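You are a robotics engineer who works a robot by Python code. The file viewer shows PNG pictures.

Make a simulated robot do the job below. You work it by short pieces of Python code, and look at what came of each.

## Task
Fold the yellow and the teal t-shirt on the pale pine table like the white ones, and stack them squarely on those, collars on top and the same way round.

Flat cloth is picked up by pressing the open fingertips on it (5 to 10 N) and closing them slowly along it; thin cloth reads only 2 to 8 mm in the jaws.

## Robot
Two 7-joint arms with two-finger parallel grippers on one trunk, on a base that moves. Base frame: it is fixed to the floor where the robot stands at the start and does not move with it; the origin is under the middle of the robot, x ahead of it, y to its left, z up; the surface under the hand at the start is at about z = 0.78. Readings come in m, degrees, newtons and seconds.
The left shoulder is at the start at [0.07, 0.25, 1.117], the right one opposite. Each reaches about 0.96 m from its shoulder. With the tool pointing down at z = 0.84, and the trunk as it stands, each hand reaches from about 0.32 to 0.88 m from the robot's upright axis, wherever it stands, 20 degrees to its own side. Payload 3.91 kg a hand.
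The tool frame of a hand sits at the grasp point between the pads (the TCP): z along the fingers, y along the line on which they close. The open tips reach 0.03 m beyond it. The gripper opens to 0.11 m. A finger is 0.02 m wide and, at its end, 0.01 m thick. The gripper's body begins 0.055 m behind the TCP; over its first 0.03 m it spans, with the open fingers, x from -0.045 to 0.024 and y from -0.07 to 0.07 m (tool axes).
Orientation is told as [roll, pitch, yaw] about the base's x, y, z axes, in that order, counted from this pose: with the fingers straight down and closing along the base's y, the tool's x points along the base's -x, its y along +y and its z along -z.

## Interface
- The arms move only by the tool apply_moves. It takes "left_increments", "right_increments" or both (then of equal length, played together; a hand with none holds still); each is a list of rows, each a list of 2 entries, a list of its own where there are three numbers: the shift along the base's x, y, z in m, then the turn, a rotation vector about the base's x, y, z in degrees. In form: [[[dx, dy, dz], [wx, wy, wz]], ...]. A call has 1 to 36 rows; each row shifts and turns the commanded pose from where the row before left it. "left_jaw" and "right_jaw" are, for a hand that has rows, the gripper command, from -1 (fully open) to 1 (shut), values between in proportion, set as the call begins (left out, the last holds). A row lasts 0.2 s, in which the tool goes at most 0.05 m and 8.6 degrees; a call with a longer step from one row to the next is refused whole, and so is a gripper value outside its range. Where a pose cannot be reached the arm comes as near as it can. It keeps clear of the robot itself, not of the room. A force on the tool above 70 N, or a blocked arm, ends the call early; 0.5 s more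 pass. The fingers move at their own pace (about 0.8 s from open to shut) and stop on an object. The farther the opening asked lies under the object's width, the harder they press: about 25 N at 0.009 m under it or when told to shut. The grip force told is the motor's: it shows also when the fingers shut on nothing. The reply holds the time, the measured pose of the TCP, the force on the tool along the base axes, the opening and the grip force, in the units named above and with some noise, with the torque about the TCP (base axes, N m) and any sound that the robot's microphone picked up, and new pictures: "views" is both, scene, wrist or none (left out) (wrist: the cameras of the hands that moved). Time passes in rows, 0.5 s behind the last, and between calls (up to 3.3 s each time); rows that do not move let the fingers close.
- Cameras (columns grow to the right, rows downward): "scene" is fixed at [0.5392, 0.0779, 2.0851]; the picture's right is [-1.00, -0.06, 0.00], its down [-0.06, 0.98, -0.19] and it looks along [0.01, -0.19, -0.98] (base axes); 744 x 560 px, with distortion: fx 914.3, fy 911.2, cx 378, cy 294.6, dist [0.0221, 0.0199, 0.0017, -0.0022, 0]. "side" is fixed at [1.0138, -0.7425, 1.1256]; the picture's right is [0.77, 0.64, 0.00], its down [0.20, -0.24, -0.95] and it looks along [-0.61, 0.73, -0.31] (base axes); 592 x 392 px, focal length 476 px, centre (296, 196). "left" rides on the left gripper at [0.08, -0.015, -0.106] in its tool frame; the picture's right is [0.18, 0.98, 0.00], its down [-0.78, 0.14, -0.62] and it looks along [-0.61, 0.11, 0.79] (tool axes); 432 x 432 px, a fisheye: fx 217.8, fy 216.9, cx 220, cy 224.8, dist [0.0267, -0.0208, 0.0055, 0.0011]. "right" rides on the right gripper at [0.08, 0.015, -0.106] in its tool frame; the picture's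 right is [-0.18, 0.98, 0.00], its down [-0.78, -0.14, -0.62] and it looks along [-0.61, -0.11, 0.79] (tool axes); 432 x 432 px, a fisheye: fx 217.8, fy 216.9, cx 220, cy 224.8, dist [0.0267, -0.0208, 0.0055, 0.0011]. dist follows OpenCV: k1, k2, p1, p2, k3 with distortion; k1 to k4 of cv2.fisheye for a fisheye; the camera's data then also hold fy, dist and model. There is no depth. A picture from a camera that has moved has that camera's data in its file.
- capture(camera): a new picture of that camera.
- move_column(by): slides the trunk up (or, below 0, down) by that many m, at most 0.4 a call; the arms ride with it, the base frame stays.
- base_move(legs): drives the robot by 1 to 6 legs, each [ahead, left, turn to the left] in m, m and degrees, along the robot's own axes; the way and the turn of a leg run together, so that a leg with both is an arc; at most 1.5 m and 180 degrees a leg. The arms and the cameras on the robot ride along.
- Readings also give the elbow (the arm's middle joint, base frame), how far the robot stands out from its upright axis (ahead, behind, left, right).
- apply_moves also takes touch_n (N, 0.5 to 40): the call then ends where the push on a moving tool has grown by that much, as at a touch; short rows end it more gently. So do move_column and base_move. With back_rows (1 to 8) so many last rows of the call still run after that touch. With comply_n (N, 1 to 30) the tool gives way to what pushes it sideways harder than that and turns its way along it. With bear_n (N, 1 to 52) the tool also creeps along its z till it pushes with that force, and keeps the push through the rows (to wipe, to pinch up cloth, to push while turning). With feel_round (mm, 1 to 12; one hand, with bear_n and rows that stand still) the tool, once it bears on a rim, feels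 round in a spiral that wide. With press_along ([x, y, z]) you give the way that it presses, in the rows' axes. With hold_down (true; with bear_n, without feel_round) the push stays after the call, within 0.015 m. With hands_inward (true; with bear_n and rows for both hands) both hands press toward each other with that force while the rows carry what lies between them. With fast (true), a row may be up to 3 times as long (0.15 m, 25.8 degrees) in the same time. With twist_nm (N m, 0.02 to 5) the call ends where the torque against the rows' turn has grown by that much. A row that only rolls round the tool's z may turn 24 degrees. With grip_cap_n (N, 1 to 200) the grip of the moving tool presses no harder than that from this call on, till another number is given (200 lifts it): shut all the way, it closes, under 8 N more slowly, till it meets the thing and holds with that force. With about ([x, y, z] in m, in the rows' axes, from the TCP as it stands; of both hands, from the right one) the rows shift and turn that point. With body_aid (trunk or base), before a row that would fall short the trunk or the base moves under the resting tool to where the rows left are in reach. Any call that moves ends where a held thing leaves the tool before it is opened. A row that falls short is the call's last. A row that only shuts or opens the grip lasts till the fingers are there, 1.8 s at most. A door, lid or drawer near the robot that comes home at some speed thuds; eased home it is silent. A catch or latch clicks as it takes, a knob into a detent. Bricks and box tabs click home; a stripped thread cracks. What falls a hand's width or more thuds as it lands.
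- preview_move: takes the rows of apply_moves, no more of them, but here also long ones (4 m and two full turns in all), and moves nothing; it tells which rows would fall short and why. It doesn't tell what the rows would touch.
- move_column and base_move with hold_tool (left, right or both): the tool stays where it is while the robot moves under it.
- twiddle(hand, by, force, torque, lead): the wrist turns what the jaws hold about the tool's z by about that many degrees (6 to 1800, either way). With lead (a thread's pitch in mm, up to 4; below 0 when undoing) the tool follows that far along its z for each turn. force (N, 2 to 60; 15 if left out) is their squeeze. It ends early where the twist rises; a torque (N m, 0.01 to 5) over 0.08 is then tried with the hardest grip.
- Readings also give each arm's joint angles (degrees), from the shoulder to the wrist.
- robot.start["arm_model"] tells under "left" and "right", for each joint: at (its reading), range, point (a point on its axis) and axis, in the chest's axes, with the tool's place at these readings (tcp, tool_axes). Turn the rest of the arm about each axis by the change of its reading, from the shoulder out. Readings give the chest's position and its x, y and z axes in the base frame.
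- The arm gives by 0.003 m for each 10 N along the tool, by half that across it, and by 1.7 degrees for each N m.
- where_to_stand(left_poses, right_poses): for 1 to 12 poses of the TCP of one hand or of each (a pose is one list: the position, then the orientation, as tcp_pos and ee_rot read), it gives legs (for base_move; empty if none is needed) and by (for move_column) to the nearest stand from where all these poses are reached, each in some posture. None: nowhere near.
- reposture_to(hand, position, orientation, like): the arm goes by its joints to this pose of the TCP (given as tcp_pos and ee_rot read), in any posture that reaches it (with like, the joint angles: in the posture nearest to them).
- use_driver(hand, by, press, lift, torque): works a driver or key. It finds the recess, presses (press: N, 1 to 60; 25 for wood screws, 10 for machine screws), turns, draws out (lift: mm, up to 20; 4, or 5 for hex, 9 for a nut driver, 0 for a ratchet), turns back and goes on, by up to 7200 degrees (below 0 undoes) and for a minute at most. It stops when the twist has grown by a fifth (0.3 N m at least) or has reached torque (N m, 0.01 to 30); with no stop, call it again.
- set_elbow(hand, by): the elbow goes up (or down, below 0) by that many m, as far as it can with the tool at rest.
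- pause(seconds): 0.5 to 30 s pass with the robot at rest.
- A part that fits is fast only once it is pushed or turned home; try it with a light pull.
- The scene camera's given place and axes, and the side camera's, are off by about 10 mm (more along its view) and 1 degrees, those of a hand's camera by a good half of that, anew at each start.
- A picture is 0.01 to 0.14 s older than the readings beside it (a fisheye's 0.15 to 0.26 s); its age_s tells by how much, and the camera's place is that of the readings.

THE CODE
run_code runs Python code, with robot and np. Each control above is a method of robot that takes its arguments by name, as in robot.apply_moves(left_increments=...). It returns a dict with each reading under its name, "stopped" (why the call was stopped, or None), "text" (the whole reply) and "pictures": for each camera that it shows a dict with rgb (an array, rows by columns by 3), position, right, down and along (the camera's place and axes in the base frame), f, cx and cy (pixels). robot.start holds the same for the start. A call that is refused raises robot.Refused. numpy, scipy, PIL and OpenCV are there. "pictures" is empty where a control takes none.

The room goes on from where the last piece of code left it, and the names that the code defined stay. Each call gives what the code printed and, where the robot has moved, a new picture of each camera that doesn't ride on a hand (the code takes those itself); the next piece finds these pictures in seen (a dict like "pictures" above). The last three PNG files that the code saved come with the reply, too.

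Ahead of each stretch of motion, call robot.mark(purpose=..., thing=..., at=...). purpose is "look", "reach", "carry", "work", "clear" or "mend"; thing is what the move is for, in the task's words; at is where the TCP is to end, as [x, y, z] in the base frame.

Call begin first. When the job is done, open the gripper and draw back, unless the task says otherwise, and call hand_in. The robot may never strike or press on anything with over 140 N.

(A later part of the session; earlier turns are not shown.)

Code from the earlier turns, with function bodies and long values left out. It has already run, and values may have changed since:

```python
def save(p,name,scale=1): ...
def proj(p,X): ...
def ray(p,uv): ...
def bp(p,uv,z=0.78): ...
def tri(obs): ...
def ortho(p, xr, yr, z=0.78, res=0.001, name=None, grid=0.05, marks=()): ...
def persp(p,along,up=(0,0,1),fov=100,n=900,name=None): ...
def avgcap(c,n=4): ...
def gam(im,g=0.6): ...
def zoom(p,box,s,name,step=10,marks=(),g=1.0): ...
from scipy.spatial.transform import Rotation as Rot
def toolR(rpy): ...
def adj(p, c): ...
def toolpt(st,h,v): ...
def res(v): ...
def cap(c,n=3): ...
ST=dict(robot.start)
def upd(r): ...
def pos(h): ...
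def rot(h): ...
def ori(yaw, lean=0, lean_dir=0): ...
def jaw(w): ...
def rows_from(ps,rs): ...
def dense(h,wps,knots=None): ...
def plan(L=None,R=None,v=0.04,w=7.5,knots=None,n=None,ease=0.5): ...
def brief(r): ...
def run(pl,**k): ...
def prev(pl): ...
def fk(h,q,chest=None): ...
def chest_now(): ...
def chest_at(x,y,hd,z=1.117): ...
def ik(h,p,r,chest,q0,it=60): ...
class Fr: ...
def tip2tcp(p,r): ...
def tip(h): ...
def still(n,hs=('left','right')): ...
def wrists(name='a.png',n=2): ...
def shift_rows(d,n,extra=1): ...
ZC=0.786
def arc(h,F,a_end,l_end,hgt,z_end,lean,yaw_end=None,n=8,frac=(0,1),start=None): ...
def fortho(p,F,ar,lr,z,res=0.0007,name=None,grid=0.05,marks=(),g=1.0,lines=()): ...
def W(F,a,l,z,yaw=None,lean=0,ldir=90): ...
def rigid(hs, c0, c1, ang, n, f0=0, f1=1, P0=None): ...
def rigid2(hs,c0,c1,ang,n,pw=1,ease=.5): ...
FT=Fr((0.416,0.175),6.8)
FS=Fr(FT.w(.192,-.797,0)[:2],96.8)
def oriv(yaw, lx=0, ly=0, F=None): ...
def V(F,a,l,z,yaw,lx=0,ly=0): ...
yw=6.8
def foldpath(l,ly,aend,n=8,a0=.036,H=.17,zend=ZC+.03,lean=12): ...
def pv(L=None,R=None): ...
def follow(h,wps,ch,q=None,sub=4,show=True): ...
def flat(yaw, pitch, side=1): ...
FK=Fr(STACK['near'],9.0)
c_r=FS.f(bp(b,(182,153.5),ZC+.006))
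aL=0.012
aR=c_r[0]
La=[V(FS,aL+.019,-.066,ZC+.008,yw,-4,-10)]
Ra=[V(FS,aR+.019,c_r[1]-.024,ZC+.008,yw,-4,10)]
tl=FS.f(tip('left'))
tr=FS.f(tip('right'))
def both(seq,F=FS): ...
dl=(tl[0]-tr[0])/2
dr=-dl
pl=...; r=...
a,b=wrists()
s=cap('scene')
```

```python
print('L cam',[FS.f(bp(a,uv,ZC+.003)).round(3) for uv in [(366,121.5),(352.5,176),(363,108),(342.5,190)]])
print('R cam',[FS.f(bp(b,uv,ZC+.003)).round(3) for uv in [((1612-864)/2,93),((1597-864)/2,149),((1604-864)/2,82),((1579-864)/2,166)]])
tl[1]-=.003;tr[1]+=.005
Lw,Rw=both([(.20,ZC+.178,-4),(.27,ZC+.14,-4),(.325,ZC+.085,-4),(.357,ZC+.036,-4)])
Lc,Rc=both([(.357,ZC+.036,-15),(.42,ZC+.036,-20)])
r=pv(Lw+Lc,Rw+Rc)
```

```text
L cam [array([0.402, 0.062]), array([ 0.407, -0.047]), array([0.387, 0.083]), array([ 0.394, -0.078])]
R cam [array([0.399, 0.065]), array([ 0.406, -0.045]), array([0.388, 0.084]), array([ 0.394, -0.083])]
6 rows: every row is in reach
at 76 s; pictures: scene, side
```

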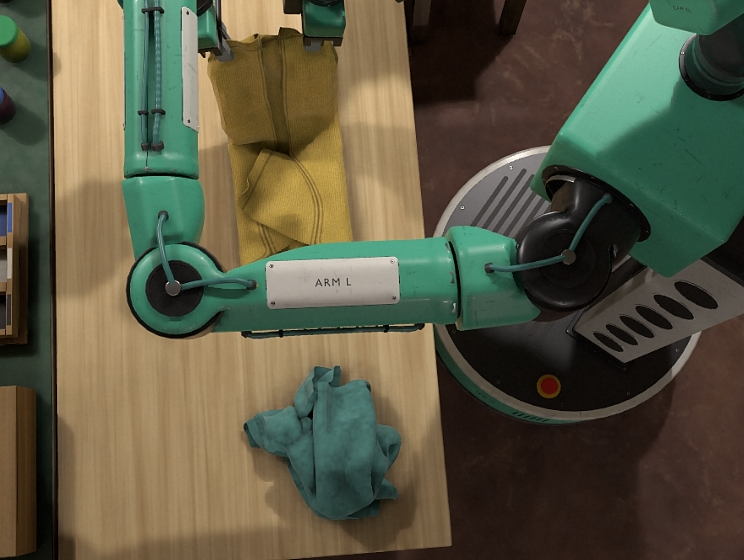

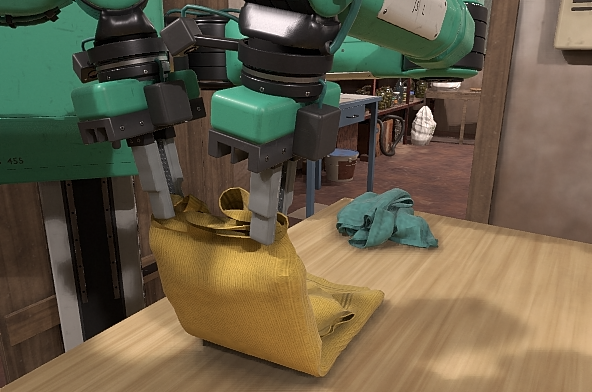

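```python
tl[1]+=.004;tr[1]+=.004
Lw,Rw=both([(.20,ZC+.178,-4),(.27,ZC+.14,-4),(.325,ZC+.085,-4),(.355,ZC+.033,-4)])
robot.mark(purpose='work',thing='yellow t-shirt',at=Lw[-1][0].tolist())
r=run(plan(L=Lw,R=Rw,v=.03,ease=.6))
a,b=wrists()
s=cap('scene');fortho(s,FS,(.08,.52),(-.2,.2),ZC+.01,name='b.png')
```

```text
t=79.3 stopped=None
 left p=[0.7262, -0.2296, 0.8476] r=[4.0, 10.3, 7.0] F=[-1.5, -0.4, 0.1] w=0.0062 g=18.1 elb=[0.6469, 0.1101, 1.094]
 right p=[0.5963, -0.2559, 0.8478] r=[3.8, -9.8, 6.3] F=[2.0, 0.4, 0.5] w=0.0055 g=24.6 elb=[0.472, -0.6219, 1.12]
 | left joints allow a turn about the tool's z of: [250.0, -90.0] / right joints allow a turn about the tool's z of: [280.0, -60.0]
at 83 s; pictures: scene, side, a.png, b.png
```

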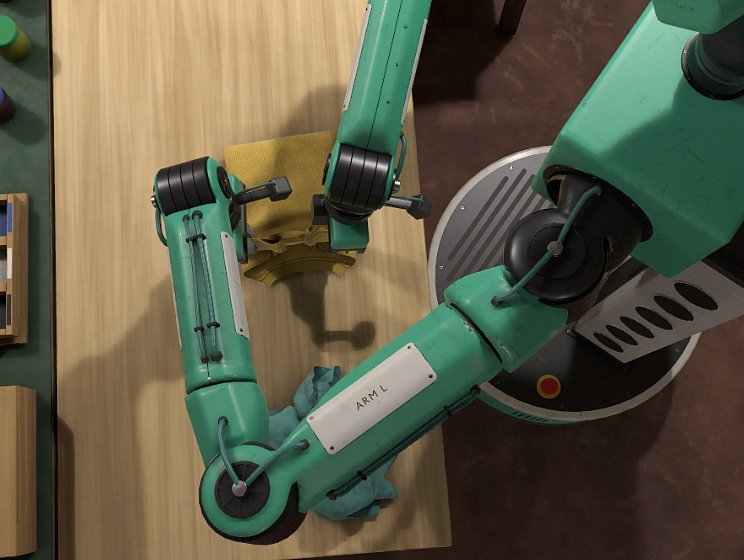

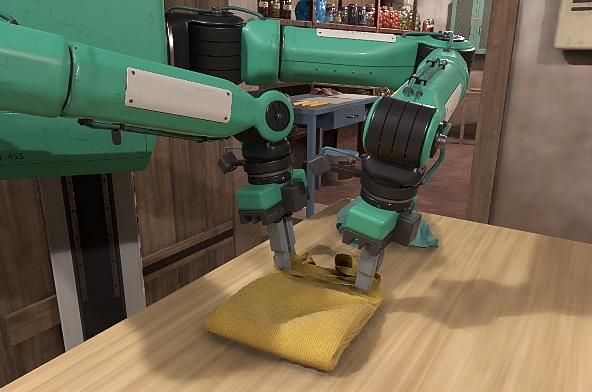

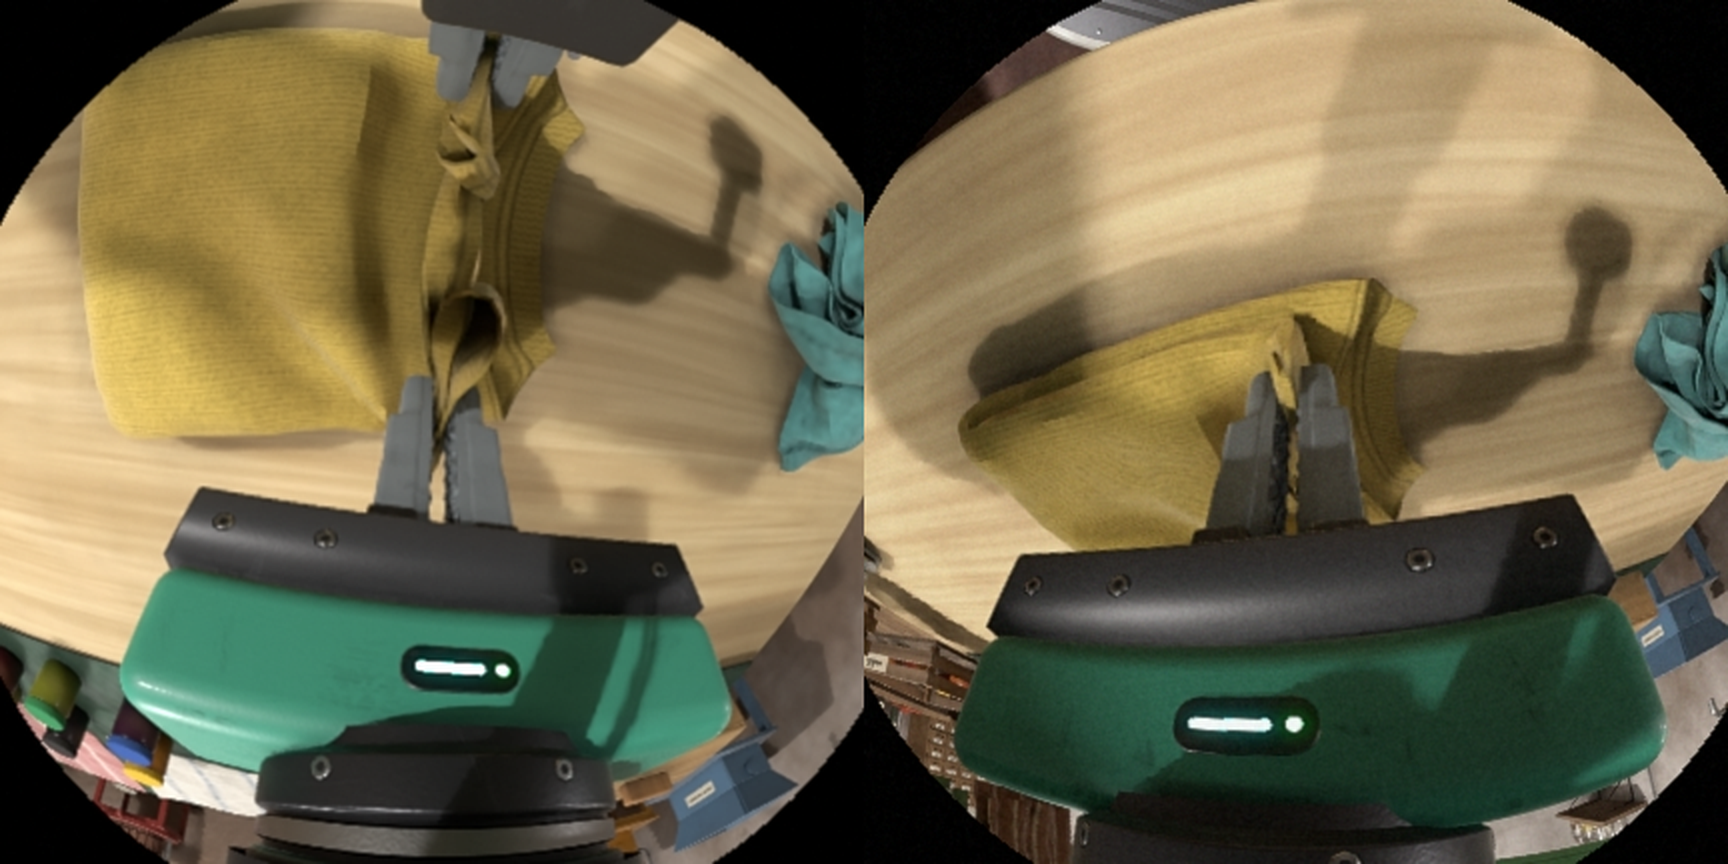

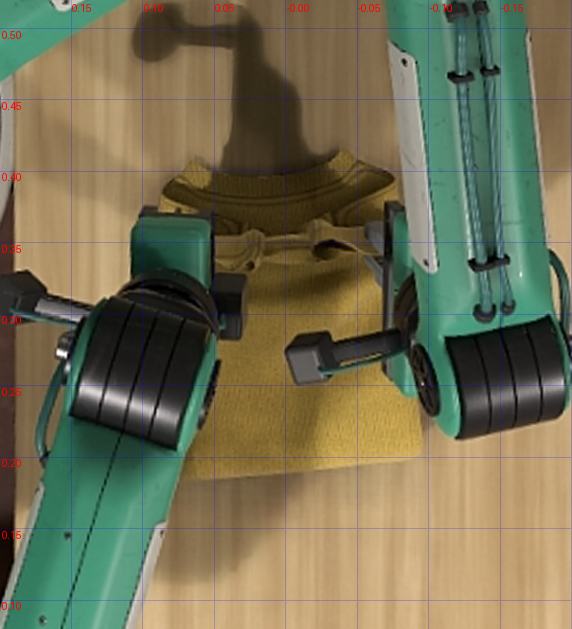

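```python
Lc,Rc=both([(.357,ZC+.030,-15),(.42,ZC+.030,-20),(.425,ZC+.06,-20)])
Lc+=[V(FS,.42,-.11,ZC+.12,-20,-5,-5),V(FS,.46,-.12,ZC+.16,-60,0,0)]
Rc+=[V(FS,.36,.05,ZC+.09,-20,-8,5),V(FS,.30,.03,ZC+.08,-60,0,0)]
pl=plan(L=Lc,R=Rc,knots=[0,1.2,3.4,4.4,7.5,11.5],v=.04,w=8.3,ease=.1);prev(pl)
robot.mark(purpose='clear',thing='yellow t-shirt',at=Rc[-1][0].tolist())
r=run(pl,left_jaw=jaw(.04),right_jaw=jaw(.04))
a,b=wrists()
s=cap('scene');fortho(s,FS,(.08,.52),(-.2,.2),ZC+.015,name='b.png')
```

```text
15 rows: every row is in reach
t=87.0 stopped=None
 left p=[0.7659, -0.1232, 0.9757] r=[0.1, -0.1, -60.0] F=[0.4, 0.5, 0.1] w=0.0402 g=0.2 elb=[0.5632, 0.1861, 1.1199]
 right p=[0.6359, -0.2998, 0.8962] r=[0.2, -0.2, -59.9] F=[0.0, 0.5, 0.2] w=0.0406 g=0.1 elb=[0.47, -0.631, 1.1392]
 | left joints allow a turn about the tool's z of: [170.0, -170.0] / right joints allow a turn about the tool's z of: [220.0, -110.0]
at 87 s; pictures: scene, side, a.png, b.png
```

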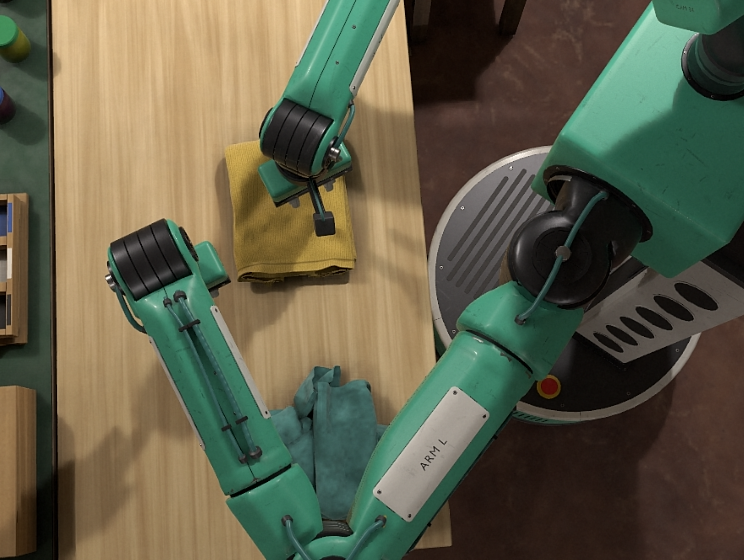

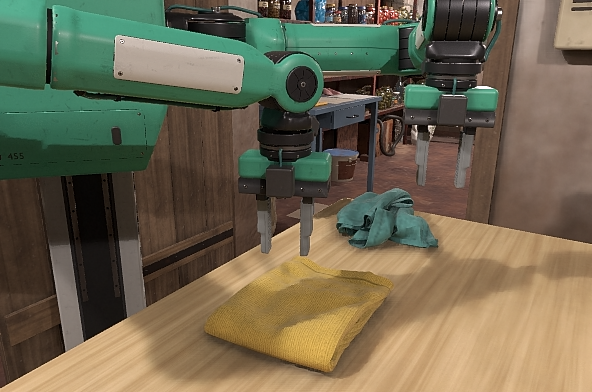

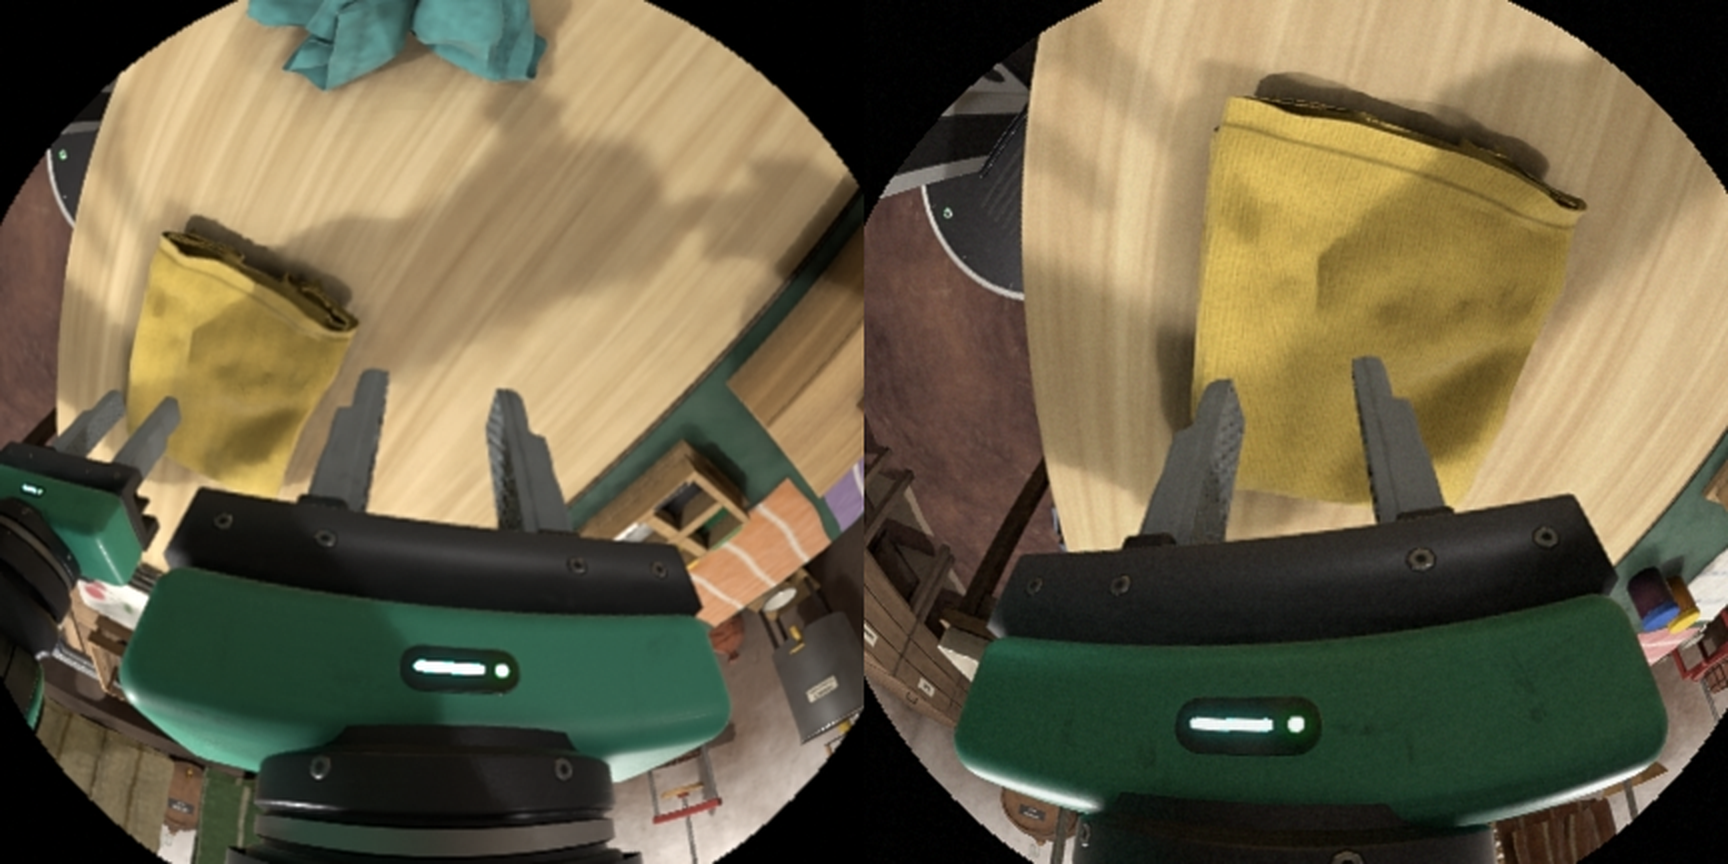

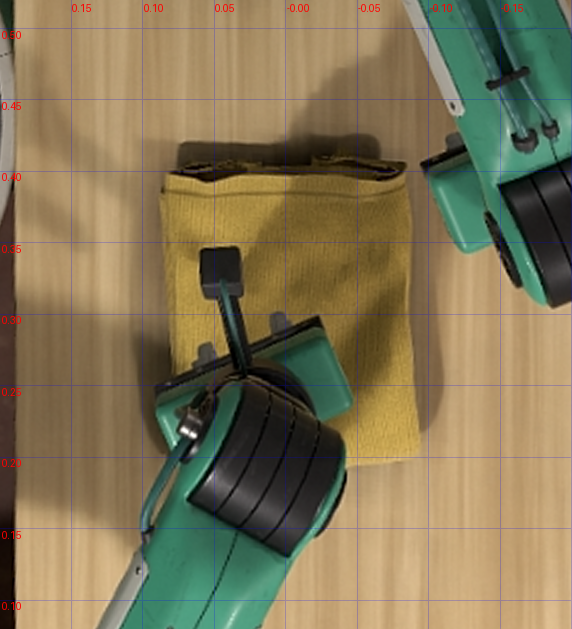

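```python
def edge_ori(F,pitch,skew):
    # fingers along F's axis turned by -skew, closing vertical, camera to the left; then pitched down about F's lat
    r0=flat(F.ang-skew,0,1)
    return Rot.from_rotvec(np.r_[F.lat,0]*np.radians(pitch))*r0
def tdir(r): return r.apply([0,0,-1])
def E(F,a,l,z,pitch,skew):
    r=edge_ori(F,pitch,skew);return (tip2tcp(F.w(a,l,z),r),r)
print(tdir(edge_ori(FT,15,35)),edge_ori(FT,15,35).apply([-1,0,0]))
def seq(Lp,sk,p0):
    return [(pos('left'),rot('left')),E(FT,.08,Lp+.17,.98,75,sk*.5),E(FT,-.03,Lp+.07,.90,45,sk),E(FT,-.075,Lp+.045,.80,p0,sk),E(FT,-.01,Lp,.79,p0,sk),E(FT,.04,Lp,.88,50,sk),E(FT,.12,Lp,.98,90,sk),E(FK,0,0,1.02,90,sk),E(FK,.1,0,.93,115,sk),E(FK,.165,0,.845,135,sk)]
for stand in [None,(.08,-.30,-30),(.05,-.30,-20)]:
  for Lp,sk,p0 in [(-.72,35,15),(-.72,35,30)]:
    print(stand,Lp,sk,p0);q=follow('left',seq(Lp,sk,p0),chest_now() if stand is None else chest_at(*stand))
```

```text
[ 0.85358787 -0.47585565 -0.21201215] [ 0.4531441   0.87898935 -0.14845251]
None -0.72 35 15
   left [ 0.766 -0.123  0.976] e=0.000 [ 87.  91. -79. 119.  94. -97.   1.] elb [0.57 0.19 1.12] wr [ 0.77 -0.12  1.17]
   left [ 0.552 -0.354  1.008] e=0.094 [ 95.  56. -77. 143.  83. -93.  41.] elb [ 0.72 -0.    1.14] wr [ 0.54 -0.32  1.2 ]
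   left [ 0.444 -0.459  0.917] e=0.082 [ 101.   -1. -118.  143.   41. -114.   87.] elb [ 0.66 -0.38  1.18] wr [ 0.33 -0.41  1.02]
   left [ 0.396 -0.49   0.806] e=0.199 [  89.  -22. -144.  127.   52. -114.  102.] elb [ 0.57 -0.47  1.09] wr [ 0.29 -0.41  0.85]
   left [ 0.466 -0.527  0.796] e=0.065 [  93.  -22. -146.  123.   38. -114.   89.] elb [ 0.57 -0.47  1.12] wr [ 0.32 -0.44  0.84]
   left [ 0.523 -0.52   0.899] e=0.000 [ 122.   -2. -135.  140.   38.  -77.   94.] elb [ 0.62 -0.35  1.32] wr [ 0.41 -0.42  1.02]
   left [ 0.618 -0.509  1.005] e=0.000 [ 144.   27. -146.  129.   92.  -16.   40.] elb [ 0.62 -0.12  1.4 ] wr [ 0.61 -0.4   1.16]
   left [ 0.572 -0.783  1.045] e=0.000 [ 132.   -5. -129.   89.  122.  -27.   29.] elb [ 0.58 -0.35  1.37] wr [ 0.55 -0.67  1.2 ]
   left [ 0.681 -0.765  0.952] e=0.000 [ 103.   12. -114.   75.  134.  -36.    1.] elb [ 0.71 -0.29  1.19] wr [ 0.73 -0.65  1.09]
   left [ 0.752 -0.754  0.862] e=0.000 [  82.   12. -100.   51.  147.  -54.  -20.] elb [ 0.71 -0.29  1.06] wr [ 0.84 -0.63  0.97]
None -0.72 35 30
   left [ 0.766 -0.123  0.976] e=0.000 [ 87.  91. -79. 119.  94. -97.   1.] elb [0.57 0.19 1.12] wr [ 0.77 -0.12  1.17]
   left [ 0.552 -0.354  1.008] e=0.094 [ 95.  56. -77. 143.  83. -93.  41.] elb [ 0.72 -0.    1.14] wr [ 0.54 -0.32  1.2 ]
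   left [ 0.444 -0.459  0.917] e=0.082 [ 101.   -1. -118.  143.   41. -114.   87.] elb [ 0.66 -0.38  1.18] wr [ 0.33 -0.41  1.02]
   left [ 0.398 -0.49   0.812] e=0.073 [  92.  -22. -138.  132.   45. -114.  100.] elb [ 0.57 -0.48  1.11] wr [ 0.28 -0.4   0.89]
   left [ 0.468 -0.527  0.802] e=0.000 [  96.  -19. -140.  128.   35. -110.   91.] elb [ 0.58 -0.46  1.14] wr [ 0.32 -0.43  0.88]
   left [ 0.523 -0.52   0.899] e=0.000 [ 118.    2. -132.  140.   37.  -81.   89.] elb [ 0.65 -0.34  1.29] wr [ 0.41 -0.42  1.02]
   left [ 0.618 -0.509  1.005] e=0.000 [ 137.   34. -136.  129.   88.  -27.   40.] elb [ 0.66 -0.09  1.35] wr [ 0.61 -0.4   1.16]
   left [ 0.572 -0.783  1.045] e=0.000 [ 125.   -0. -120.   89.  108.  -35.   36.] elb [ 0.62 -0.34  1.34] wr [ 0.55 -0.67  1.2 ]
   left [ 0.681 -0.765  0.952] e=0.000 [  98.   14. -107.   75.  124.  -40.    5.] elb [ 0.71 -0.28  1.17] wr [ 0.73 -0.65  1.09]
   left [ 0.752 -0.754  0.862] e=0.000 [ 80.  13. -93.  51. 140. -56. -18.] elb [ 0.71 -0.29  1.04] wr [ 0.84 -0.63  0.97]
(0.08, -0.3, -30) -0.72 35 15
   left [ 0.766 -0.123  0.976] e=0.000 [ 87.  78. -79. 104.  91. -98.  -4.] elb [0.54 0.17 1.12] wr [ 0.77 -0.12  1.17]
   left [ 0.552 -0.354  1.008] e=0.000 [ 91.  55. -77. 139.  79. -90.  27.] elb [0.63 0.04 1.12] wr [ 0.5  -0.3   1.18]
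   left [ 0.444 -0.459  0.917] e=0.024 [  86.   20. -108.  143.   23. -109.   54.] elb [ 0.65 -0.2   1.08] wr [ 0.33 -0.37  1.02]
   left [ 0.396 -0.49   0.806] e=0.069 [  94.  -22. -146.  125.   37. -114.   89.] elb [ 0.5  -0.44  1.13] wr [ 0.26 -0.4   0.85]
   left [ 0.466 -0.527  0.796] e=0.000 [  94.  -16. -146.  119.   25. -112.   78.] elb [ 0.53 -0.41  1.13] wr [ 0.3  -0.44  0.84]
   left [ 0.523 -0.52   0.899] e=0.000 [ 118.    8. -135.  131.   33.  -69.   80.] elb [ 0.59 -0.26  1.29] wr [ 0.41 -0.42  1.02]
   left [ 0.618 -0.509  1.005] e=0.000 [ 134.   30. -139.  115.  110.  -23.   14.] elb [ 0.59 -0.08  1.35] wr [ 0.61 -0.4   1.16]
   left [ 0.572 -0.783  1.045] e=0.000 [ 122.   -4. -125.   75.  125.  -35.   14.] elb [ 0.54 -0.32  1.32] wr [ 0.55 -0.67  1.2 ]
   left [ 0.681 -0.765  0.952] e=0.000 [  96.    5. -109.   53.  139.  -49.  -13.] elb [ 0.62 -0.3   1.16] wr [ 0.73 -0.65  1.09]
   left [ 0.752 -0.754  0.862] e=0.021 [ 79.  -8. -96.   7. 149. -75. -34.] elb [ 0.56 -0.37  1.04] wr [ 0.83 -0.62  0.98]
(0.08, -0.3, -30) -0.72 35 30
   left [ 0.766 -0.123  0.976] e=0.000 [ 87.  78. -79. 104.  91. -98.  -4.] elb [0.54 0.17 1.12] wr [ 0.77 -0.12  1.17]
   left [ 0.552 -0.354  1.008] e=0.000 [ 91.  55. -77. 139.  79. -90.  27.] elb [0.63 0.04 1.12] wr [ 0.5  -0.3   1.18]
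   left [ 0.444 -0.459  0.917] e=0.024 [  86.   20. -108.  143.   23. -109.   54.] elb [ 0.65 -0.2   1.08] wr [ 0.33 -0.37  1.02]
   left [ 0.398 -0.49   0.812] e=0.000 [  92.  -13. -137.  130.   28. -114.   83.] elb [ 0.54 -0.4   1.12] wr [ 0.25 -0.4   0.89]
   left [ 0.468 -0.527  0.802] e=0.000 [  92.   -3. -136.  123.   19. -103.   72.] elb [ 0.59 -0.34  1.12] wr [ 0.32 -0.43  0.88]
   left [ 0.523 -0.52   0.899] e=0.000 [ 107.   17. -125.  131.   31.  -77.   66.] elb [ 0.64 -0.21  1.22] wr [ 0.41 -0.42  1.02]
   left [ 0.618 -0.509  1.005] e=0.000 [ 118.   40. -117.  115.   94.  -41.   21.] elb [ 0.63 -0.04  1.26] wr [ 0.61 -0.4   1.16]
   left [ 0.572 -0.783  1.045] e=0.000 [ 111.    2. -108.   75.  102.  -47.   23.] elb [ 0.59 -0.31  1.25] wr [ 0.55 -0.67  1.2 ]
   left [ 0.681 -0.765  0.952] e=0.000 [ 90.   6. -94.  53. 122. -54.  -7.] elb [ 0.62 -0.29  1.12] wr [ 0.73 -0.65  1.09]
   left [ 0.752 -0.754  0.862] e=0.021 [ 78.  -8. -82.   7. 134. -75. -33.] elb [ 0.56 -0.37  1.04] wr [ 0.83 -0.62  0.98]
(0.05, -0.3, -20) -0.72 35 15
   left [ 0.766 -0.123  0.976] e=0.000 [ 88.  59. -80.  91.  89. -98.  -9.] elb [0.52 0.15 1.11] wr [ 0.77 -0.12  1.17]
   left [ 0.552 -0.354  1.008] e=0.000 [ 89.  43. -78. 128.  77. -88.  18.] elb [0.57 0.05 1.12] wr [ 0.5  -0.3   1.18]
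   left [ 0.444 -0.459  0.917] e=0.000 [  83.   18. -103.  138.   21.  -97.   42.] elb [ 0.59 -0.12  1.07] wr [ 0.32 -0.36  1.03]
   left [ 0.396 -0.49   0.806] e=0.000 [  60.    6. -118.  121.  -24. -114.   23.] elb [ 0.53 -0.18  0.91] wr [ 0.23 -0.4   0.85]
   left [ 0.466 -0.527  0.796] e=0.000 [  69.    5. -121.  113.  -14. -104.   32.] elb [ 0.55 -0.2   0.97] wr [ 0.3  -0.44  0.84]
   left [ 0.523 -0.52   0.899] e=0.000 [ 77.  21. -95. 122.  24. -82.  30.] elb [ 0.59 -0.1   1.03] wr [ 0.41 -0.42  1.02]
   left [ 0.618 -0.509  1.005] e=0.000 [ 80.  29. -72. 102.  80. -71.   8.] elb [ 0.59 -0.04  1.06] wr [ 0.61 -0.4   1.16]
   left [ 0.572 -0.783  1.045] e=0.000 [ 90. -12. -75.  58.  77. -68.   8.] elb [ 0.53 -0.31  1.12] wr [ 0.55 -0.67  1.2 ]
   left [ 0.681 -0.765  0.952] e=0.015 [ 86. -22. -74.   8. 111. -71. -29.] elb [ 0.48 -0.37  1.1 ] wr [ 0.73 -0.64  1.09]
   left [ 0.752 -0.754  0.862] e=0.102 [ 77. -14. -79.  11. 130. -71. -32.] elb [ 0.51 -0.32  1.03] wr [ 0.78 -0.57  0.97]
(0.05, -0.3, -20) -0.72 35 30
   left [ 0.766 -0.123  0.976] e=0.000 [ 88.  59. -80.  91.  89. -98.  -9.] elb [0.52 0.15 1.11] wr [ 0.77 -0.12  1.17]
   left [ 0.552 -0.354  1.008] e=0.000 [ 89.  43. -78. 128.  77. -88.  18.] elb [0.57 0.05 1.12] wr [ 0.5  -0.3   1.18]
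   left [ 0.444 -0.459  0.917] e=0.000 [  83.   18. -103.  138.   21.  -97.   42.] elb [ 0.59 -0.12  1.07] wr [ 0.32 -0.36  1.03]
   left [ 0.398 -0.49   0.812] e=0.000 [  74.    2. -122.  126.    1. -109.   46.] elb [ 0.56 -0.22  1.  ] wr [ 0.25 -0.4   0.89]
   left [ 0.468 -0.527  0.802] e=0.000 [  78.    6. -120.  117.    2.  -96.   45.] elb [ 0.57 -0.2   1.02] wr [ 0.32 -0.43  0.88]
   left [ 0.523 -0.52   0.899] e=0.000 [  87.   19. -104.  122.   27.  -78.   39.] elb [ 0.6  -0.11  1.09] wr [ 0.41 -0.42  1.02]
   left [ 0.618 -0.509  1.005] e=0.000 [ 91.  31. -85. 102.  87. -61.   9.] elb [ 0.59 -0.03  1.13] wr [ 0.61 -0.4   1.16]
   left [ 0.572 -0.783  1.045] e=0.000 [ 95. -11. -85.  58.  87. -62.   9.] elb [ 0.53 -0.31  1.16] wr [ 0.55 -0.67  1.2 ]
   left [ 0.681 -0.765  0.952] e=0.014 [ 87. -22. -78.   8. 115. -70. -29.] elb [ 0.48 -0.37  1.1 ] wr [ 0.73 -0.64  1.09]
   left [ 0.752 -0.754  0.862] e=0.103 [ 77. -14. -79.  11. 130. -70. -32.] elb [ 0.51 -0.32  1.04] wr [ 0.78 -0.57  0.97]
at 87 s; pictures: none, as the robot has not moved
```

```python
pc=FS.w(.302,-.003,0)[:2]
def Rseq(Lp):
    return [(np.r_[pc,ZC+.075],ori(-83.2)),(np.r_[pc,ZC+.04],ori(-83.2)),(FT.w(.13,(Lp-.495)/2,ZC+.04),ori(-38)),(FT.w(.048,Lp,ZC+.04),ori(6.8)),(FT.w(.04,Lp,ZC+.13),ori(0)),(np.array([.33,-.72,1.03]),ori(-25))]
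for Lp,sk,p0 in [(-.73,35,30),(-.73,40,35),(-.73,45,30)]:
    R_=Rseq(Lp)
    L_=[E(FT,.20,Lp+.25,.96,85,sk*.5),E(FT,.06,Lp+.08,.93,65,sk),E(FT,-.035,Lp+.03,.86,p0+12,sk),E(FT,-.05,Lp+.025,.795,p0,sk),E(FT,-.008,Lp,.793,p0,sk),E(FT,.04,Lp,.88,55,sk),E(FT,.12,Lp,.98,90,sk),E(FK,0,0,1.02,90,sk),E(FK,.1,0,.93,115,sk),E(FK,.165,0,.845,135,sk),E(FK,.22,.04,.90,135,sk)]
    L0=[(pos('left'),rot('left'))]*len(R_)
    print(Lp,sk,p0);r=pv(L0+L_,R_+[R_[-1]]*len(L_))
```

```text
-0.73 35 30
17 rows: left hand would fall short: row 8, 9, 10, 11, 12, 13 (row 8: joint 4 at its end (1 is at the shoulder); short by 0.166 m and 20.0 degrees; another posture of the arm reaches the last pose; with body_aid the robot looks for a place from which the rows are in reach)
right hand would fall short: row 2 (row 2: the arm would meet the robot's body; short by 0.035 m and 0.0 degrees; another posture of the arm reaches the last pose; with body_aid the robot looks for a place from which the rows are in reach)
-0.73 40 35
17 rows: left hand would fall short: row 8, 9, 10, 11, 12, 13 (row 8: joint 4 at its end (1 is at the shoulder); short by 0.172 m and 22.0 degrees; another posture of the arm reaches the last pose; with body_aid the robot looks for a place from which the rows are in reach)
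right hand would fall short: row 2 (row 2: the arm would meet the robot's body; short by 0.035 m and 0.0 degrees; another posture of the arm reaches the last pose; with body_aid the robot looks for a place from which the rows are in reach)
-0.73 45 30
17 rows: left hand would fall short: row 8, 9, 10, 11, 12, 13 (row 8: joint 4 at its end (1 is at the shoulder); short by 0.177 m and 24.0 degrees; another posture of the arm reaches the last pose; with body_aid the robot looks for a place from which the rows are in reach)
right hand would fall short: row 2 (row 2: the arm would meet the robot's body; short by 0.035 m and 0.0 degrees; another posture of the arm reaches the last pose; with body_aid the robot looks for a place from which the rows are in reach)
at 87 s; pictures: scene, side
```

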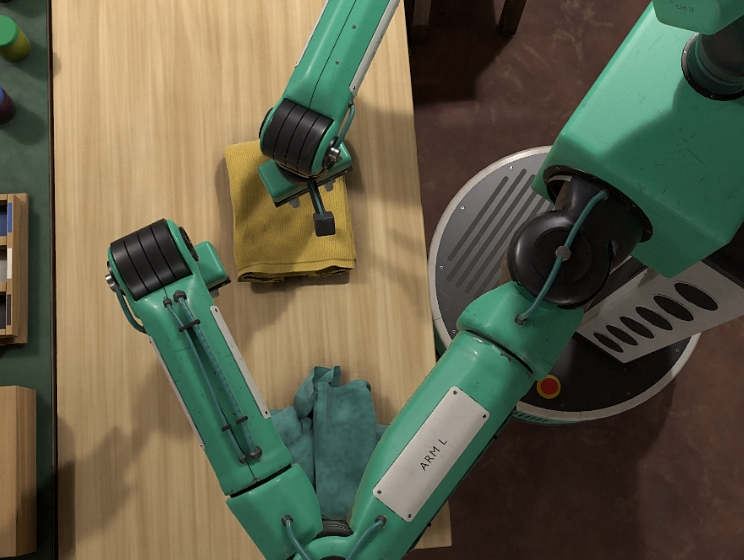

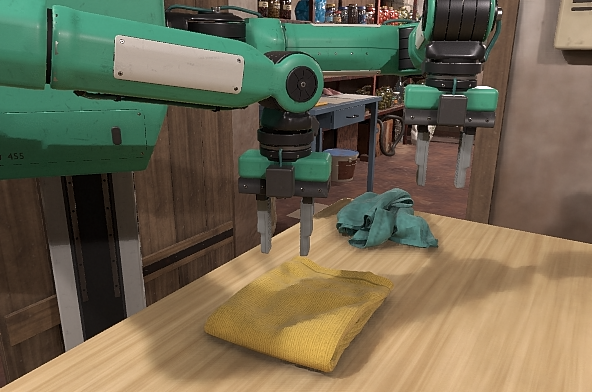

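```python
Lp,sk,p0=-.72,35,25
L_=[E(FT,.20,Lp+.25,.96,85,sk*.5),E(FT,.06,Lp+.10,.93,65,sk),E(FT,-.05,Lp+.05,.86,p0+12,sk),E(FT,-.07,Lp+.04,.795,p0,sk),E(FT,-.008,Lp,.793,p0,sk),E(FT,.04,Lp,.88,55,sk),E(FT,.12,Lp,.98,90,sk)]
for stand in [(.03,-.33,-10),(.0,-.33,-15),(.05,-.30,-10),(.0,-.36,-10)]:
    print(stand);ch=chest_at(*stand)
    follow('left',[(pos('left'),rot('left'))]+L_,ch);follow('right',Rseq(Lp),ch)
```

```text
(0.03, -0.33, -10)
   left [ 0.766 -0.123  0.976] e=0.000 [ 89.  44. -81.  77.  87. -98. -17.] elb [0.48 0.11 1.12] wr [ 0.77 -0.12  1.17]
   left [ 0.667 -0.259  0.989] e=0.000 [ 84.  45. -75. 101.  89. -84. -18.] elb [0.48 0.12 1.09] wr [ 0.64 -0.2   1.17]
   left [ 0.537 -0.418  0.952] e=0.000 [ 78.  33. -81. 125.  51. -70.  13.] elb [0.51 0.05 1.05] wr [ 0.46 -0.32  1.09]
   left [ 0.424 -0.481  0.875] e=0.000 [  71.   12. -104.  130.    4.  -95.   28.] elb [ 0.52 -0.1   0.99] wr [ 0.29 -0.39  0.97]
   left [ 0.403 -0.494  0.805] e=0.000 [  66.    5. -118.  122.  -13. -100.   30.] elb [ 0.5  -0.14  0.95] wr [ 0.25 -0.4   0.87]
   left [ 0.469 -0.526  0.803] e=0.000 [  70.    6. -114.  113.   -9.  -89.   30.] elb [ 0.51 -0.14  0.97] wr [ 0.32 -0.43  0.87]
   left [ 0.525 -0.52   0.9  ] e=0.000 [ 78.  16. -93. 116.  32. -72.  23.] elb [ 0.53 -0.07  1.04] wr [ 0.42 -0.42  1.03]
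   left [ 0.618 -0.509  1.005] e=0.000 [ 82.  19. -74.  93.  84. -69.  -2.] elb [ 0.53 -0.05  1.07] wr [ 0.61 -0.4   1.16]
   right [ 0.668 -0.293  0.861] e=0.000 [  94.   -8. -109.   60.  -76.   75.  -41.] elb [ 0.45 -0.58  1.14] wr [ 0.67 -0.29  1.05]
   right [ 0.668 -0.293  0.826] e=0.000 [  91.   -9. -111.   59.  -77.   73.  -41.] elb [ 0.45 -0.58  1.12] wr [ 0.67 -0.29  1.02]
   right [ 0.617 -0.413  0.826] e=0.000 [  94.   10. -112.   84.  -83.   70.  -81.] elb [ 0.43 -0.71  1.14] wr [ 0.62 -0.41  1.02]
   right [ 0.549 -0.534  0.826] e=0.000 [  97.   30. -115.  103.  -88.   68. -125.] elb [ 0.37 -0.83  1.15] wr [ 0.55 -0.53  1.02]
   right [ 0.541 -0.535  0.916] e=0.000 [ 105.   32. -111.  107.  -81.   74. -119.] elb [ 0.35 -0.84  1.2 ] wr [ 0.54 -0.54  1.11]
   right [ 0.33 -0.72  1.03] e=0.000 [ 129.   77. -112.  136.  -72.   95. -107.] elb [ 0.07 -0.98  1.18] wr [ 0.33 -0.72  1.22]
(0.0, -0.33, -15)
   left [ 0.766 -0.123  0.976] e=0.000 [ 89.  48. -81.  74.  87. -98. -20.] elb [0.47 0.1  1.12] wr [ 0.77 -0.12  1.17]
   left [ 0.667 -0.259  0.989] e=0.000 [ 84.  50. -75. 100.  89. -83. -20.] elb [0.47 0.11 1.1 ] wr [ 0.64 -0.2   1.17]
   left [ 0.537 -0.418  0.952] e=0.000 [ 77.  40. -80. 125.  52. -68.  11.] elb [0.49 0.05 1.05] wr [ 0.46 -0.32  1.09]
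   left [ 0.424 -0.481  0.875] e=0.000 [  70.   19. -101.  131.    4.  -93.   26.] elb [ 0.51 -0.09  0.98] wr [ 0.29 -0.39  0.97]
   left [ 0.403 -0.494  0.805] e=0.000 [  64.   13. -114.  123.  -15.  -98.   28.] elb [ 0.49 -0.13  0.94] wr [ 0.25 -0.4   0.87]
   left [ 0.469 -0.526  0.803] e=0.000 [  68.   13. -111.  114.  -11.  -88.   28.] elb [ 0.5  -0.13  0.96] wr [ 0.32 -0.43  0.87]
   left [ 0.525 -0.52   0.9  ] e=0.000 [ 77.  23. -91. 116.  32. -71.  21.] elb [ 0.52 -0.06  1.03] wr [ 0.42 -0.42  1.03]
   left [ 0.618 -0.509  1.005] e=0.000 [ 82.  25. -73.  92.  85. -69.  -3.] elb [ 0.52 -0.05  1.07] wr [ 0.61 -0.4   1.16]
   right [ 0.668 -0.293  0.861] e=0.000 [  90.  -19. -105.   42.  -79.   80.  -52.] elb [ 0.4  -0.54  1.11] wr [ 0.67 -0.29  1.05]
   right [ 0.668 -0.293  0.826] e=0.000 [  86.  -20. -106.   40.  -80.   78.  -52.] elb [ 0.4  -0.53  1.09] wr [ 0.67 -0.29  1.02]
   right [ 0.617 -0.413  0.826] e=0.000 [  92.    2. -109.   71.  -82.   73.  -89.] elb [ 0.39 -0.68  1.12] wr [ 0.62 -0.41  1.02]
   right [ 0.549 -0.534  0.826] e=0.000 [  94.   21. -111.   93.  -87.   70. -132.] elb [ 0.33 -0.81  1.14] wr [ 0.55 -0.53  1.02]
   right [ 0.541 -0.535  0.916] e=0.000 [ 101.   24. -107.   96.  -81.   77. -125.] elb [ 0.32 -0.82  1.19] wr [ 0.54 -0.54  1.11]
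   right [ 0.33 -0.72  1.03] e=0.000 [ 122.   66. -108.  129.  -73.   91. -109.] elb [ 0.06 -0.97  1.21] wr [ 0.33 -0.72  1.22]
(0.05, -0.3, -10)
   left [ 0.766 -0.123  0.976] e=0.000 [ 89.  43. -81.  81.  88. -98. -12.] elb [0.51 0.14 1.12] wr [ 0.77 -0.12  1.17]
   left [ 0.667 -0.259  0.989] e=0.000 [ 85.  42. -76. 104.  88. -83. -13.] elb [0.51 0.13 1.09] wr [ 0.64 -0.2   1.17]
   left [ 0.537 -0.418  0.952] e=0.000 [ 79.  28. -83. 125.  49. -72.  18.] elb [0.54 0.04 1.05] wr [ 0.46 -0.32  1.09]
   left [ 0.424 -0.481  0.875] e=0.000 [  74.    5. -107.  127.    7.  -98.   32.] elb [ 0.54 -0.12  1.  ] wr [ 0.29 -0.39  0.97]
   left [ 0.403 -0.494  0.805] e=0.000 [  69.   -3. -120.  119.   -8. -103.   35.] elb [ 0.52 -0.16  0.97] wr [ 0.25 -0.4   0.87]
   left [ 0.469 -0.526  0.803] e=0.000 [  72.   -1. -117.  110.   -5.  -92.   35.] elb [ 0.53 -0.15  0.99] wr [ 0.32 -0.43  0.87]
   left [ 0.525 -0.52   0.9  ] e=0.000 [ 80.  11. -95. 114.  32. -73.  27.] elb [ 0.55 -0.08  1.05] wr [ 0.42 -0.42  1.03]
   left [ 0.618 -0.509  1.005] e=0.000 [ 83.  16. -75.  93.  83. -68.   2.] elb [ 0.56 -0.04  1.08] wr [ 0.61 -0.4   1.16]
   right [ 0.668 -0.293  0.861] e=0.000 [  97.   -3. -112.   70.  -74.   72.  -38.] elb [ 0.47 -0.58  1.16] wr [ 0.67 -0.29  1.05]
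   right [ 0.668 -0.293  0.826] e=0.000 [  94.   -4. -114.   68.  -76.   69.  -38.] elb [ 0.47 -0.58  1.14] wr [ 0.67 -0.29  1.02]
   right [ 0.617 -0.413  0.826] e=0.000 [  97.   15. -115.   90.  -82.   67.  -80.] elb [ 0.44 -0.71  1.16] wr [ 0.62 -0.41  1.02]
   right [ 0.549 -0.534  0.826] e=0.000 [ 100.   34. -118.  107.  -89.   66. -126.] elb [ 0.37 -0.82  1.17] wr [ 0.55 -0.53  1.02]
   right [ 0.541 -0.535  0.916] e=0.000 [ 108.   37. -114.  111.  -81.   73. -120.] elb [ 0.35 -0.83  1.21] wr [ 0.54 -0.54  1.11]
   right [ 0.33 -0.72  1.03] e=0.000 [ 136.   84. -117.  137.  -73.   99. -112.] elb [ 0.05 -0.95  1.16] wr [ 0.33 -0.72  1.22]
(0.0, -0.36, -10)
   left [ 0.766 -0.123  0.976] e=0.000 [ 89.  43. -81.  69.  86. -98. -24.] elb [0.46 0.08 1.12] wr [ 0.77 -0.12  1.17]
   left [ 0.667 -0.259  0.989] e=0.000 [ 84.  46. -75.  96.  90. -84. -25.] elb [0.44 0.1  1.09] wr [ 0.64 -0.2   1.17]
   left [ 0.537 -0.418  0.952] e=0.000 [ 77.  38. -79. 123.  54. -67.   7.] elb [0.46 0.05 1.05] wr [ 0.46 -0.32  1.09]
   left [ 0.424 -0.481  0.875] e=0.000 [  68.   20. -100.  132.    3.  -90.   22.] elb [ 0.48 -0.07  0.97] wr [ 0.29 -0.39  0.97]
   left [ 0.403 -0.494  0.805] e=0.000 [  62.   14. -113.  124.  -18.  -94.   24.] elb [ 0.46 -0.1   0.93] wr [ 0.25 -0.4   0.87]
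   left [ 0.469 -0.526  0.803] e=0.000 [  65.   14. -109.  115.  -13.  -84.   24.] elb [ 0.47 -0.11  0.95] wr [ 0.32 -0.43  0.87]
   left [ 0.525 -0.52   0.9  ] e=0.000 [ 75.  22. -89. 116.  33. -69.  17.] elb [ 0.49 -0.06  1.02] wr [ 0.42 -0.42  1.03]
   left [ 0.618 -0.509  1.005] e=0.000 [ 81.  22. -72.  91.  86. -70.  -7.] elb [ 0.5  -0.06  1.07] wr [ 0.61 -0.4   1.16]
   right [ 0.668 -0.293  0.861] e=0.000 [  91.  -16. -107.   46.  -77.   79.  -47.] elb [ 0.42 -0.56  1.12] wr [ 0.67 -0.29  1.05]
   right [ 0.668 -0.293  0.826] e=0.000 [  88.  -16. -108.   44.  -78.   76.  -48.] elb [ 0.42 -0.55  1.1 ] wr [ 0.67 -0.29  1.02]
   right [ 0.617 -0.413  0.826] e=0.000 [  92.    5. -110.   75.  -82.   72.  -84.] elb [ 0.41 -0.7   1.13] wr [ 0.62 -0.41  1.02]
   right [ 0.549 -0.534  0.826] e=0.000 [  95.   24. -112.   96.  -87.   70. -126.] elb [ 0.36 -0.83  1.14] wr [ 0.55 -0.53  1.02]
   right [ 0.541 -0.535  0.916] e=0.000 [ 103.   27. -108.  100.  -81.   76. -120.] elb [ 0.35 -0.84  1.19] wr [ 0.54 -0.54  1.11]
   right [ 0.33 -0.72  1.03] e=0.000 [ 124.   69. -109.  134.  -72.   92. -103.] elb [ 0.09 -1.    1.2 ] wr [ 0.33 -0.72  1.22]
at 87 s; pictures: none, as the robot has not moved
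```

```python
def leg(x,y,hd):
    x0,y0,h0=ST['robot x, y, heading'];th=hd-h0;a=np.radians(h0+th/2);d=np.array([x-x0,y-y0])
    v=np.array([[np.cos(a),np.sin(a)],[-np.sin(a),np.cos(a)]])@d/np.sinc(np.radians(th/2)/np.pi)
    return [round(float(v[0]),4),round(float(v[1]),4),round(float(th),2)]
def drive(x,y,hd,**k):
    r=upd(robot.base_move(legs=[leg(x,y,hd)],**k));brief(r);print(r['robot x, y, heading'],r['chest position']);return r
TealL=cap('left',4)
robot.mark(purpose='reach',thing='yellow t-shirt',at=[pc[0],pc[1],ZC+.045])
r=drive(.03,-.33,-10,hold_tool='both')
pl=plan(R=[(np.r_[pc,ZC+.085],ori(-80)),(np.r_[pc,ZC+.046],ori(-83.2))],v=.025);prev(pl)
r=run(pl,right_jaw=-1)
r=run(still(8,['right']),bear_n=5)
b=cap('right');save(b,'a.png',2)
```

```text
t=90.8 stopped=None
 left p=[0.7669, -0.1232, 0.9751] r=[0.0, -0.2, -59.8] F=[-0.1, 0.7, 0.0] w=0.0402 g=0.1 elb=[0.485, 0.1199, 1.127]
 right p=[0.6364, -0.2997, 0.8961] r=[0.2, -0.1, -59.9] F=[-0.2, 0.7, 0.6] w=0.0406 g=0.1 elb=[0.458, -0.6251, 1.1369]
[0.0351, -0.3294, -10.4] [0.0406, -0.3288, 1.1167]
6 rows: every row is in reach
t=92.5 stopped=None
 left p=[0.7666, -0.1237, 0.9754] r=[0.1, -0.2, -59.9] F=[-0.1, 0.4, 0.2] w=0.0402 g=0.0 elb=[0.4852, 0.12, 1.1281]
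 right p=[0.6684, -0.2939, 0.8323] r=[0.0, 0.0, -83.4] F=[-0.1, 0.7, 1.0] w=0.11 g=0.1 elb=[0.4599, -0.595, 1.0992]
 | right joints allow a turn about the tool's z of: [210.0, -130.0]
t=94.5 stopped=None
 left p=[0.7665, -0.1235, 0.9753] r=[0.1, -0.2, -59.9] F=[0.0, 0.3, 0.0] w=0.0402 g=0.0 elb=[0.4852, 0.12, 1.1281]
 right p=[0.6685, -0.2942, 0.8266] r=[0.1, -0.1, -83.3] F=[-0.2, 0.3, 3.3] w=0.11 g=0.3 elb=[0.46, -0.595, 1.096]
 | right joints allow a turn about the tool's z of: [210.0, -130.0]
at 96 s; pictures: scene, side, a.png
```

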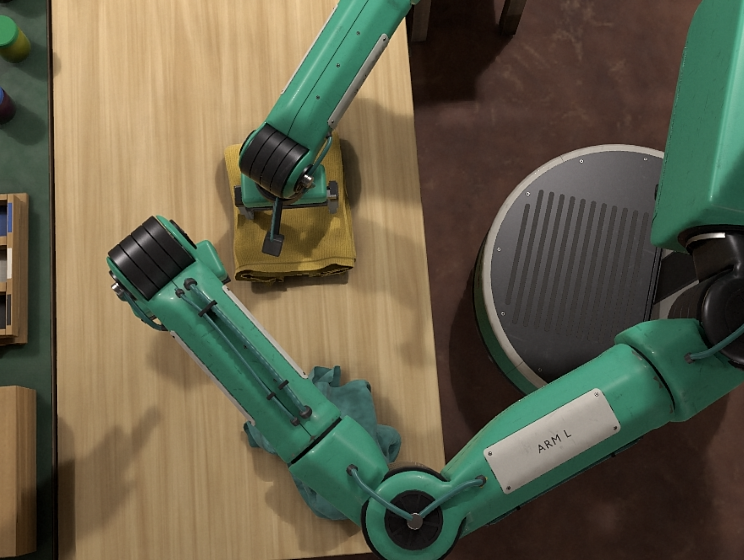

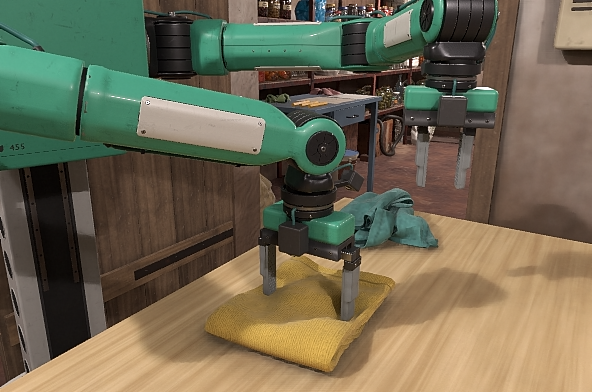

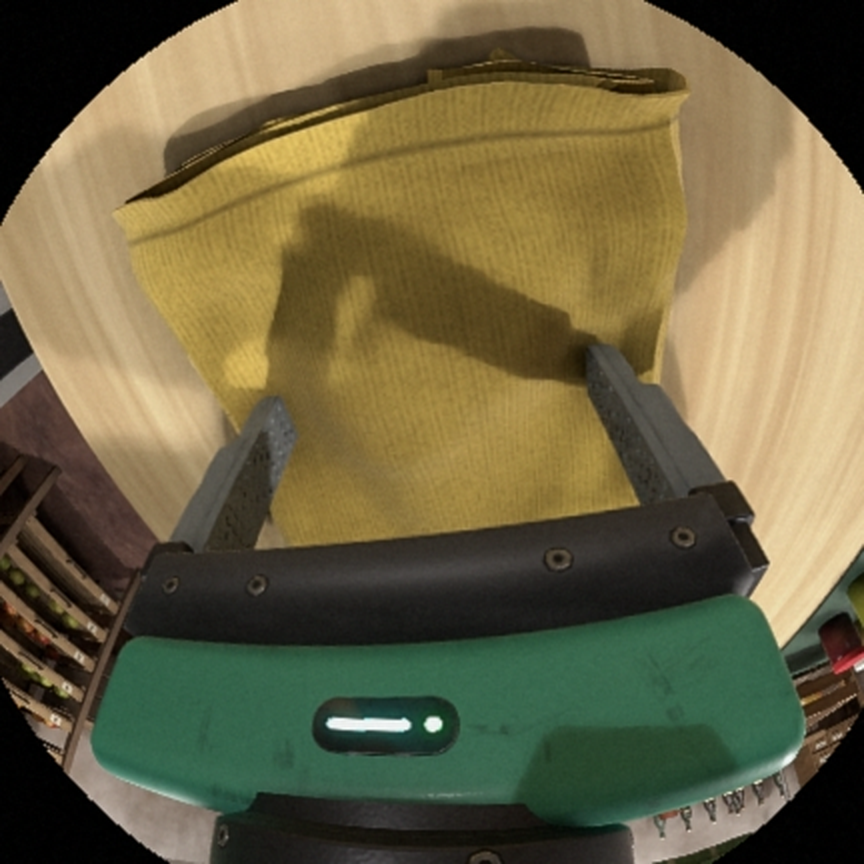

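```python
z=pos('right')[2];d0,l0=FT.f(pos('right'));print(d0,l0)
Rw=[(FT.w(.185,-.56,z),ori(-48)),(FT.w(.16,-.66,z),ori(-8)),(FT.w(.115,-.712,z),ori(6.8)),(FT.w(.045,-.72,z),ori(6.8))]
pl=plan(R=Rw,knots=[0,4,8.5,11,14],v=.03,w=7,ease=.3);prev(pl)
robot.mark(purpose='work',thing='yellow t-shirt',at=Rw[-1][0].tolist())
r=run(pl,bear_n=5)
b=cap('right');save(b,'a.png',2)
s=cap('scene');fortho(s,FT,(-.12,.3),(-.85,-.5),ZC+.015,name='b.png')
```

```text
0.19516864886749036 -0.4957964184009786
21 rows: every row is in reach
t=105.1 stopped=None
 left p=[0.7664, -0.1238, 0.9755] r=[0.1, -0.2, -59.9] F=[0.0, 0.3, 0.4] w=0.0402 g=0.0 elb=[0.485, 0.1208, 1.1269]
 right p=[0.5462, -0.5352, 0.8255] r=[0.1, -0.1, 6.8] F=[1.6, 1.0, 4.9] w=0.11 g=0.0 elb=[0.3651, -0.8469, 1.1122]
 | right joints allow a turn about the tool's z of: [300.0, -40.0]
at 109 s; pictures: scene, side, a.png, b.png
```

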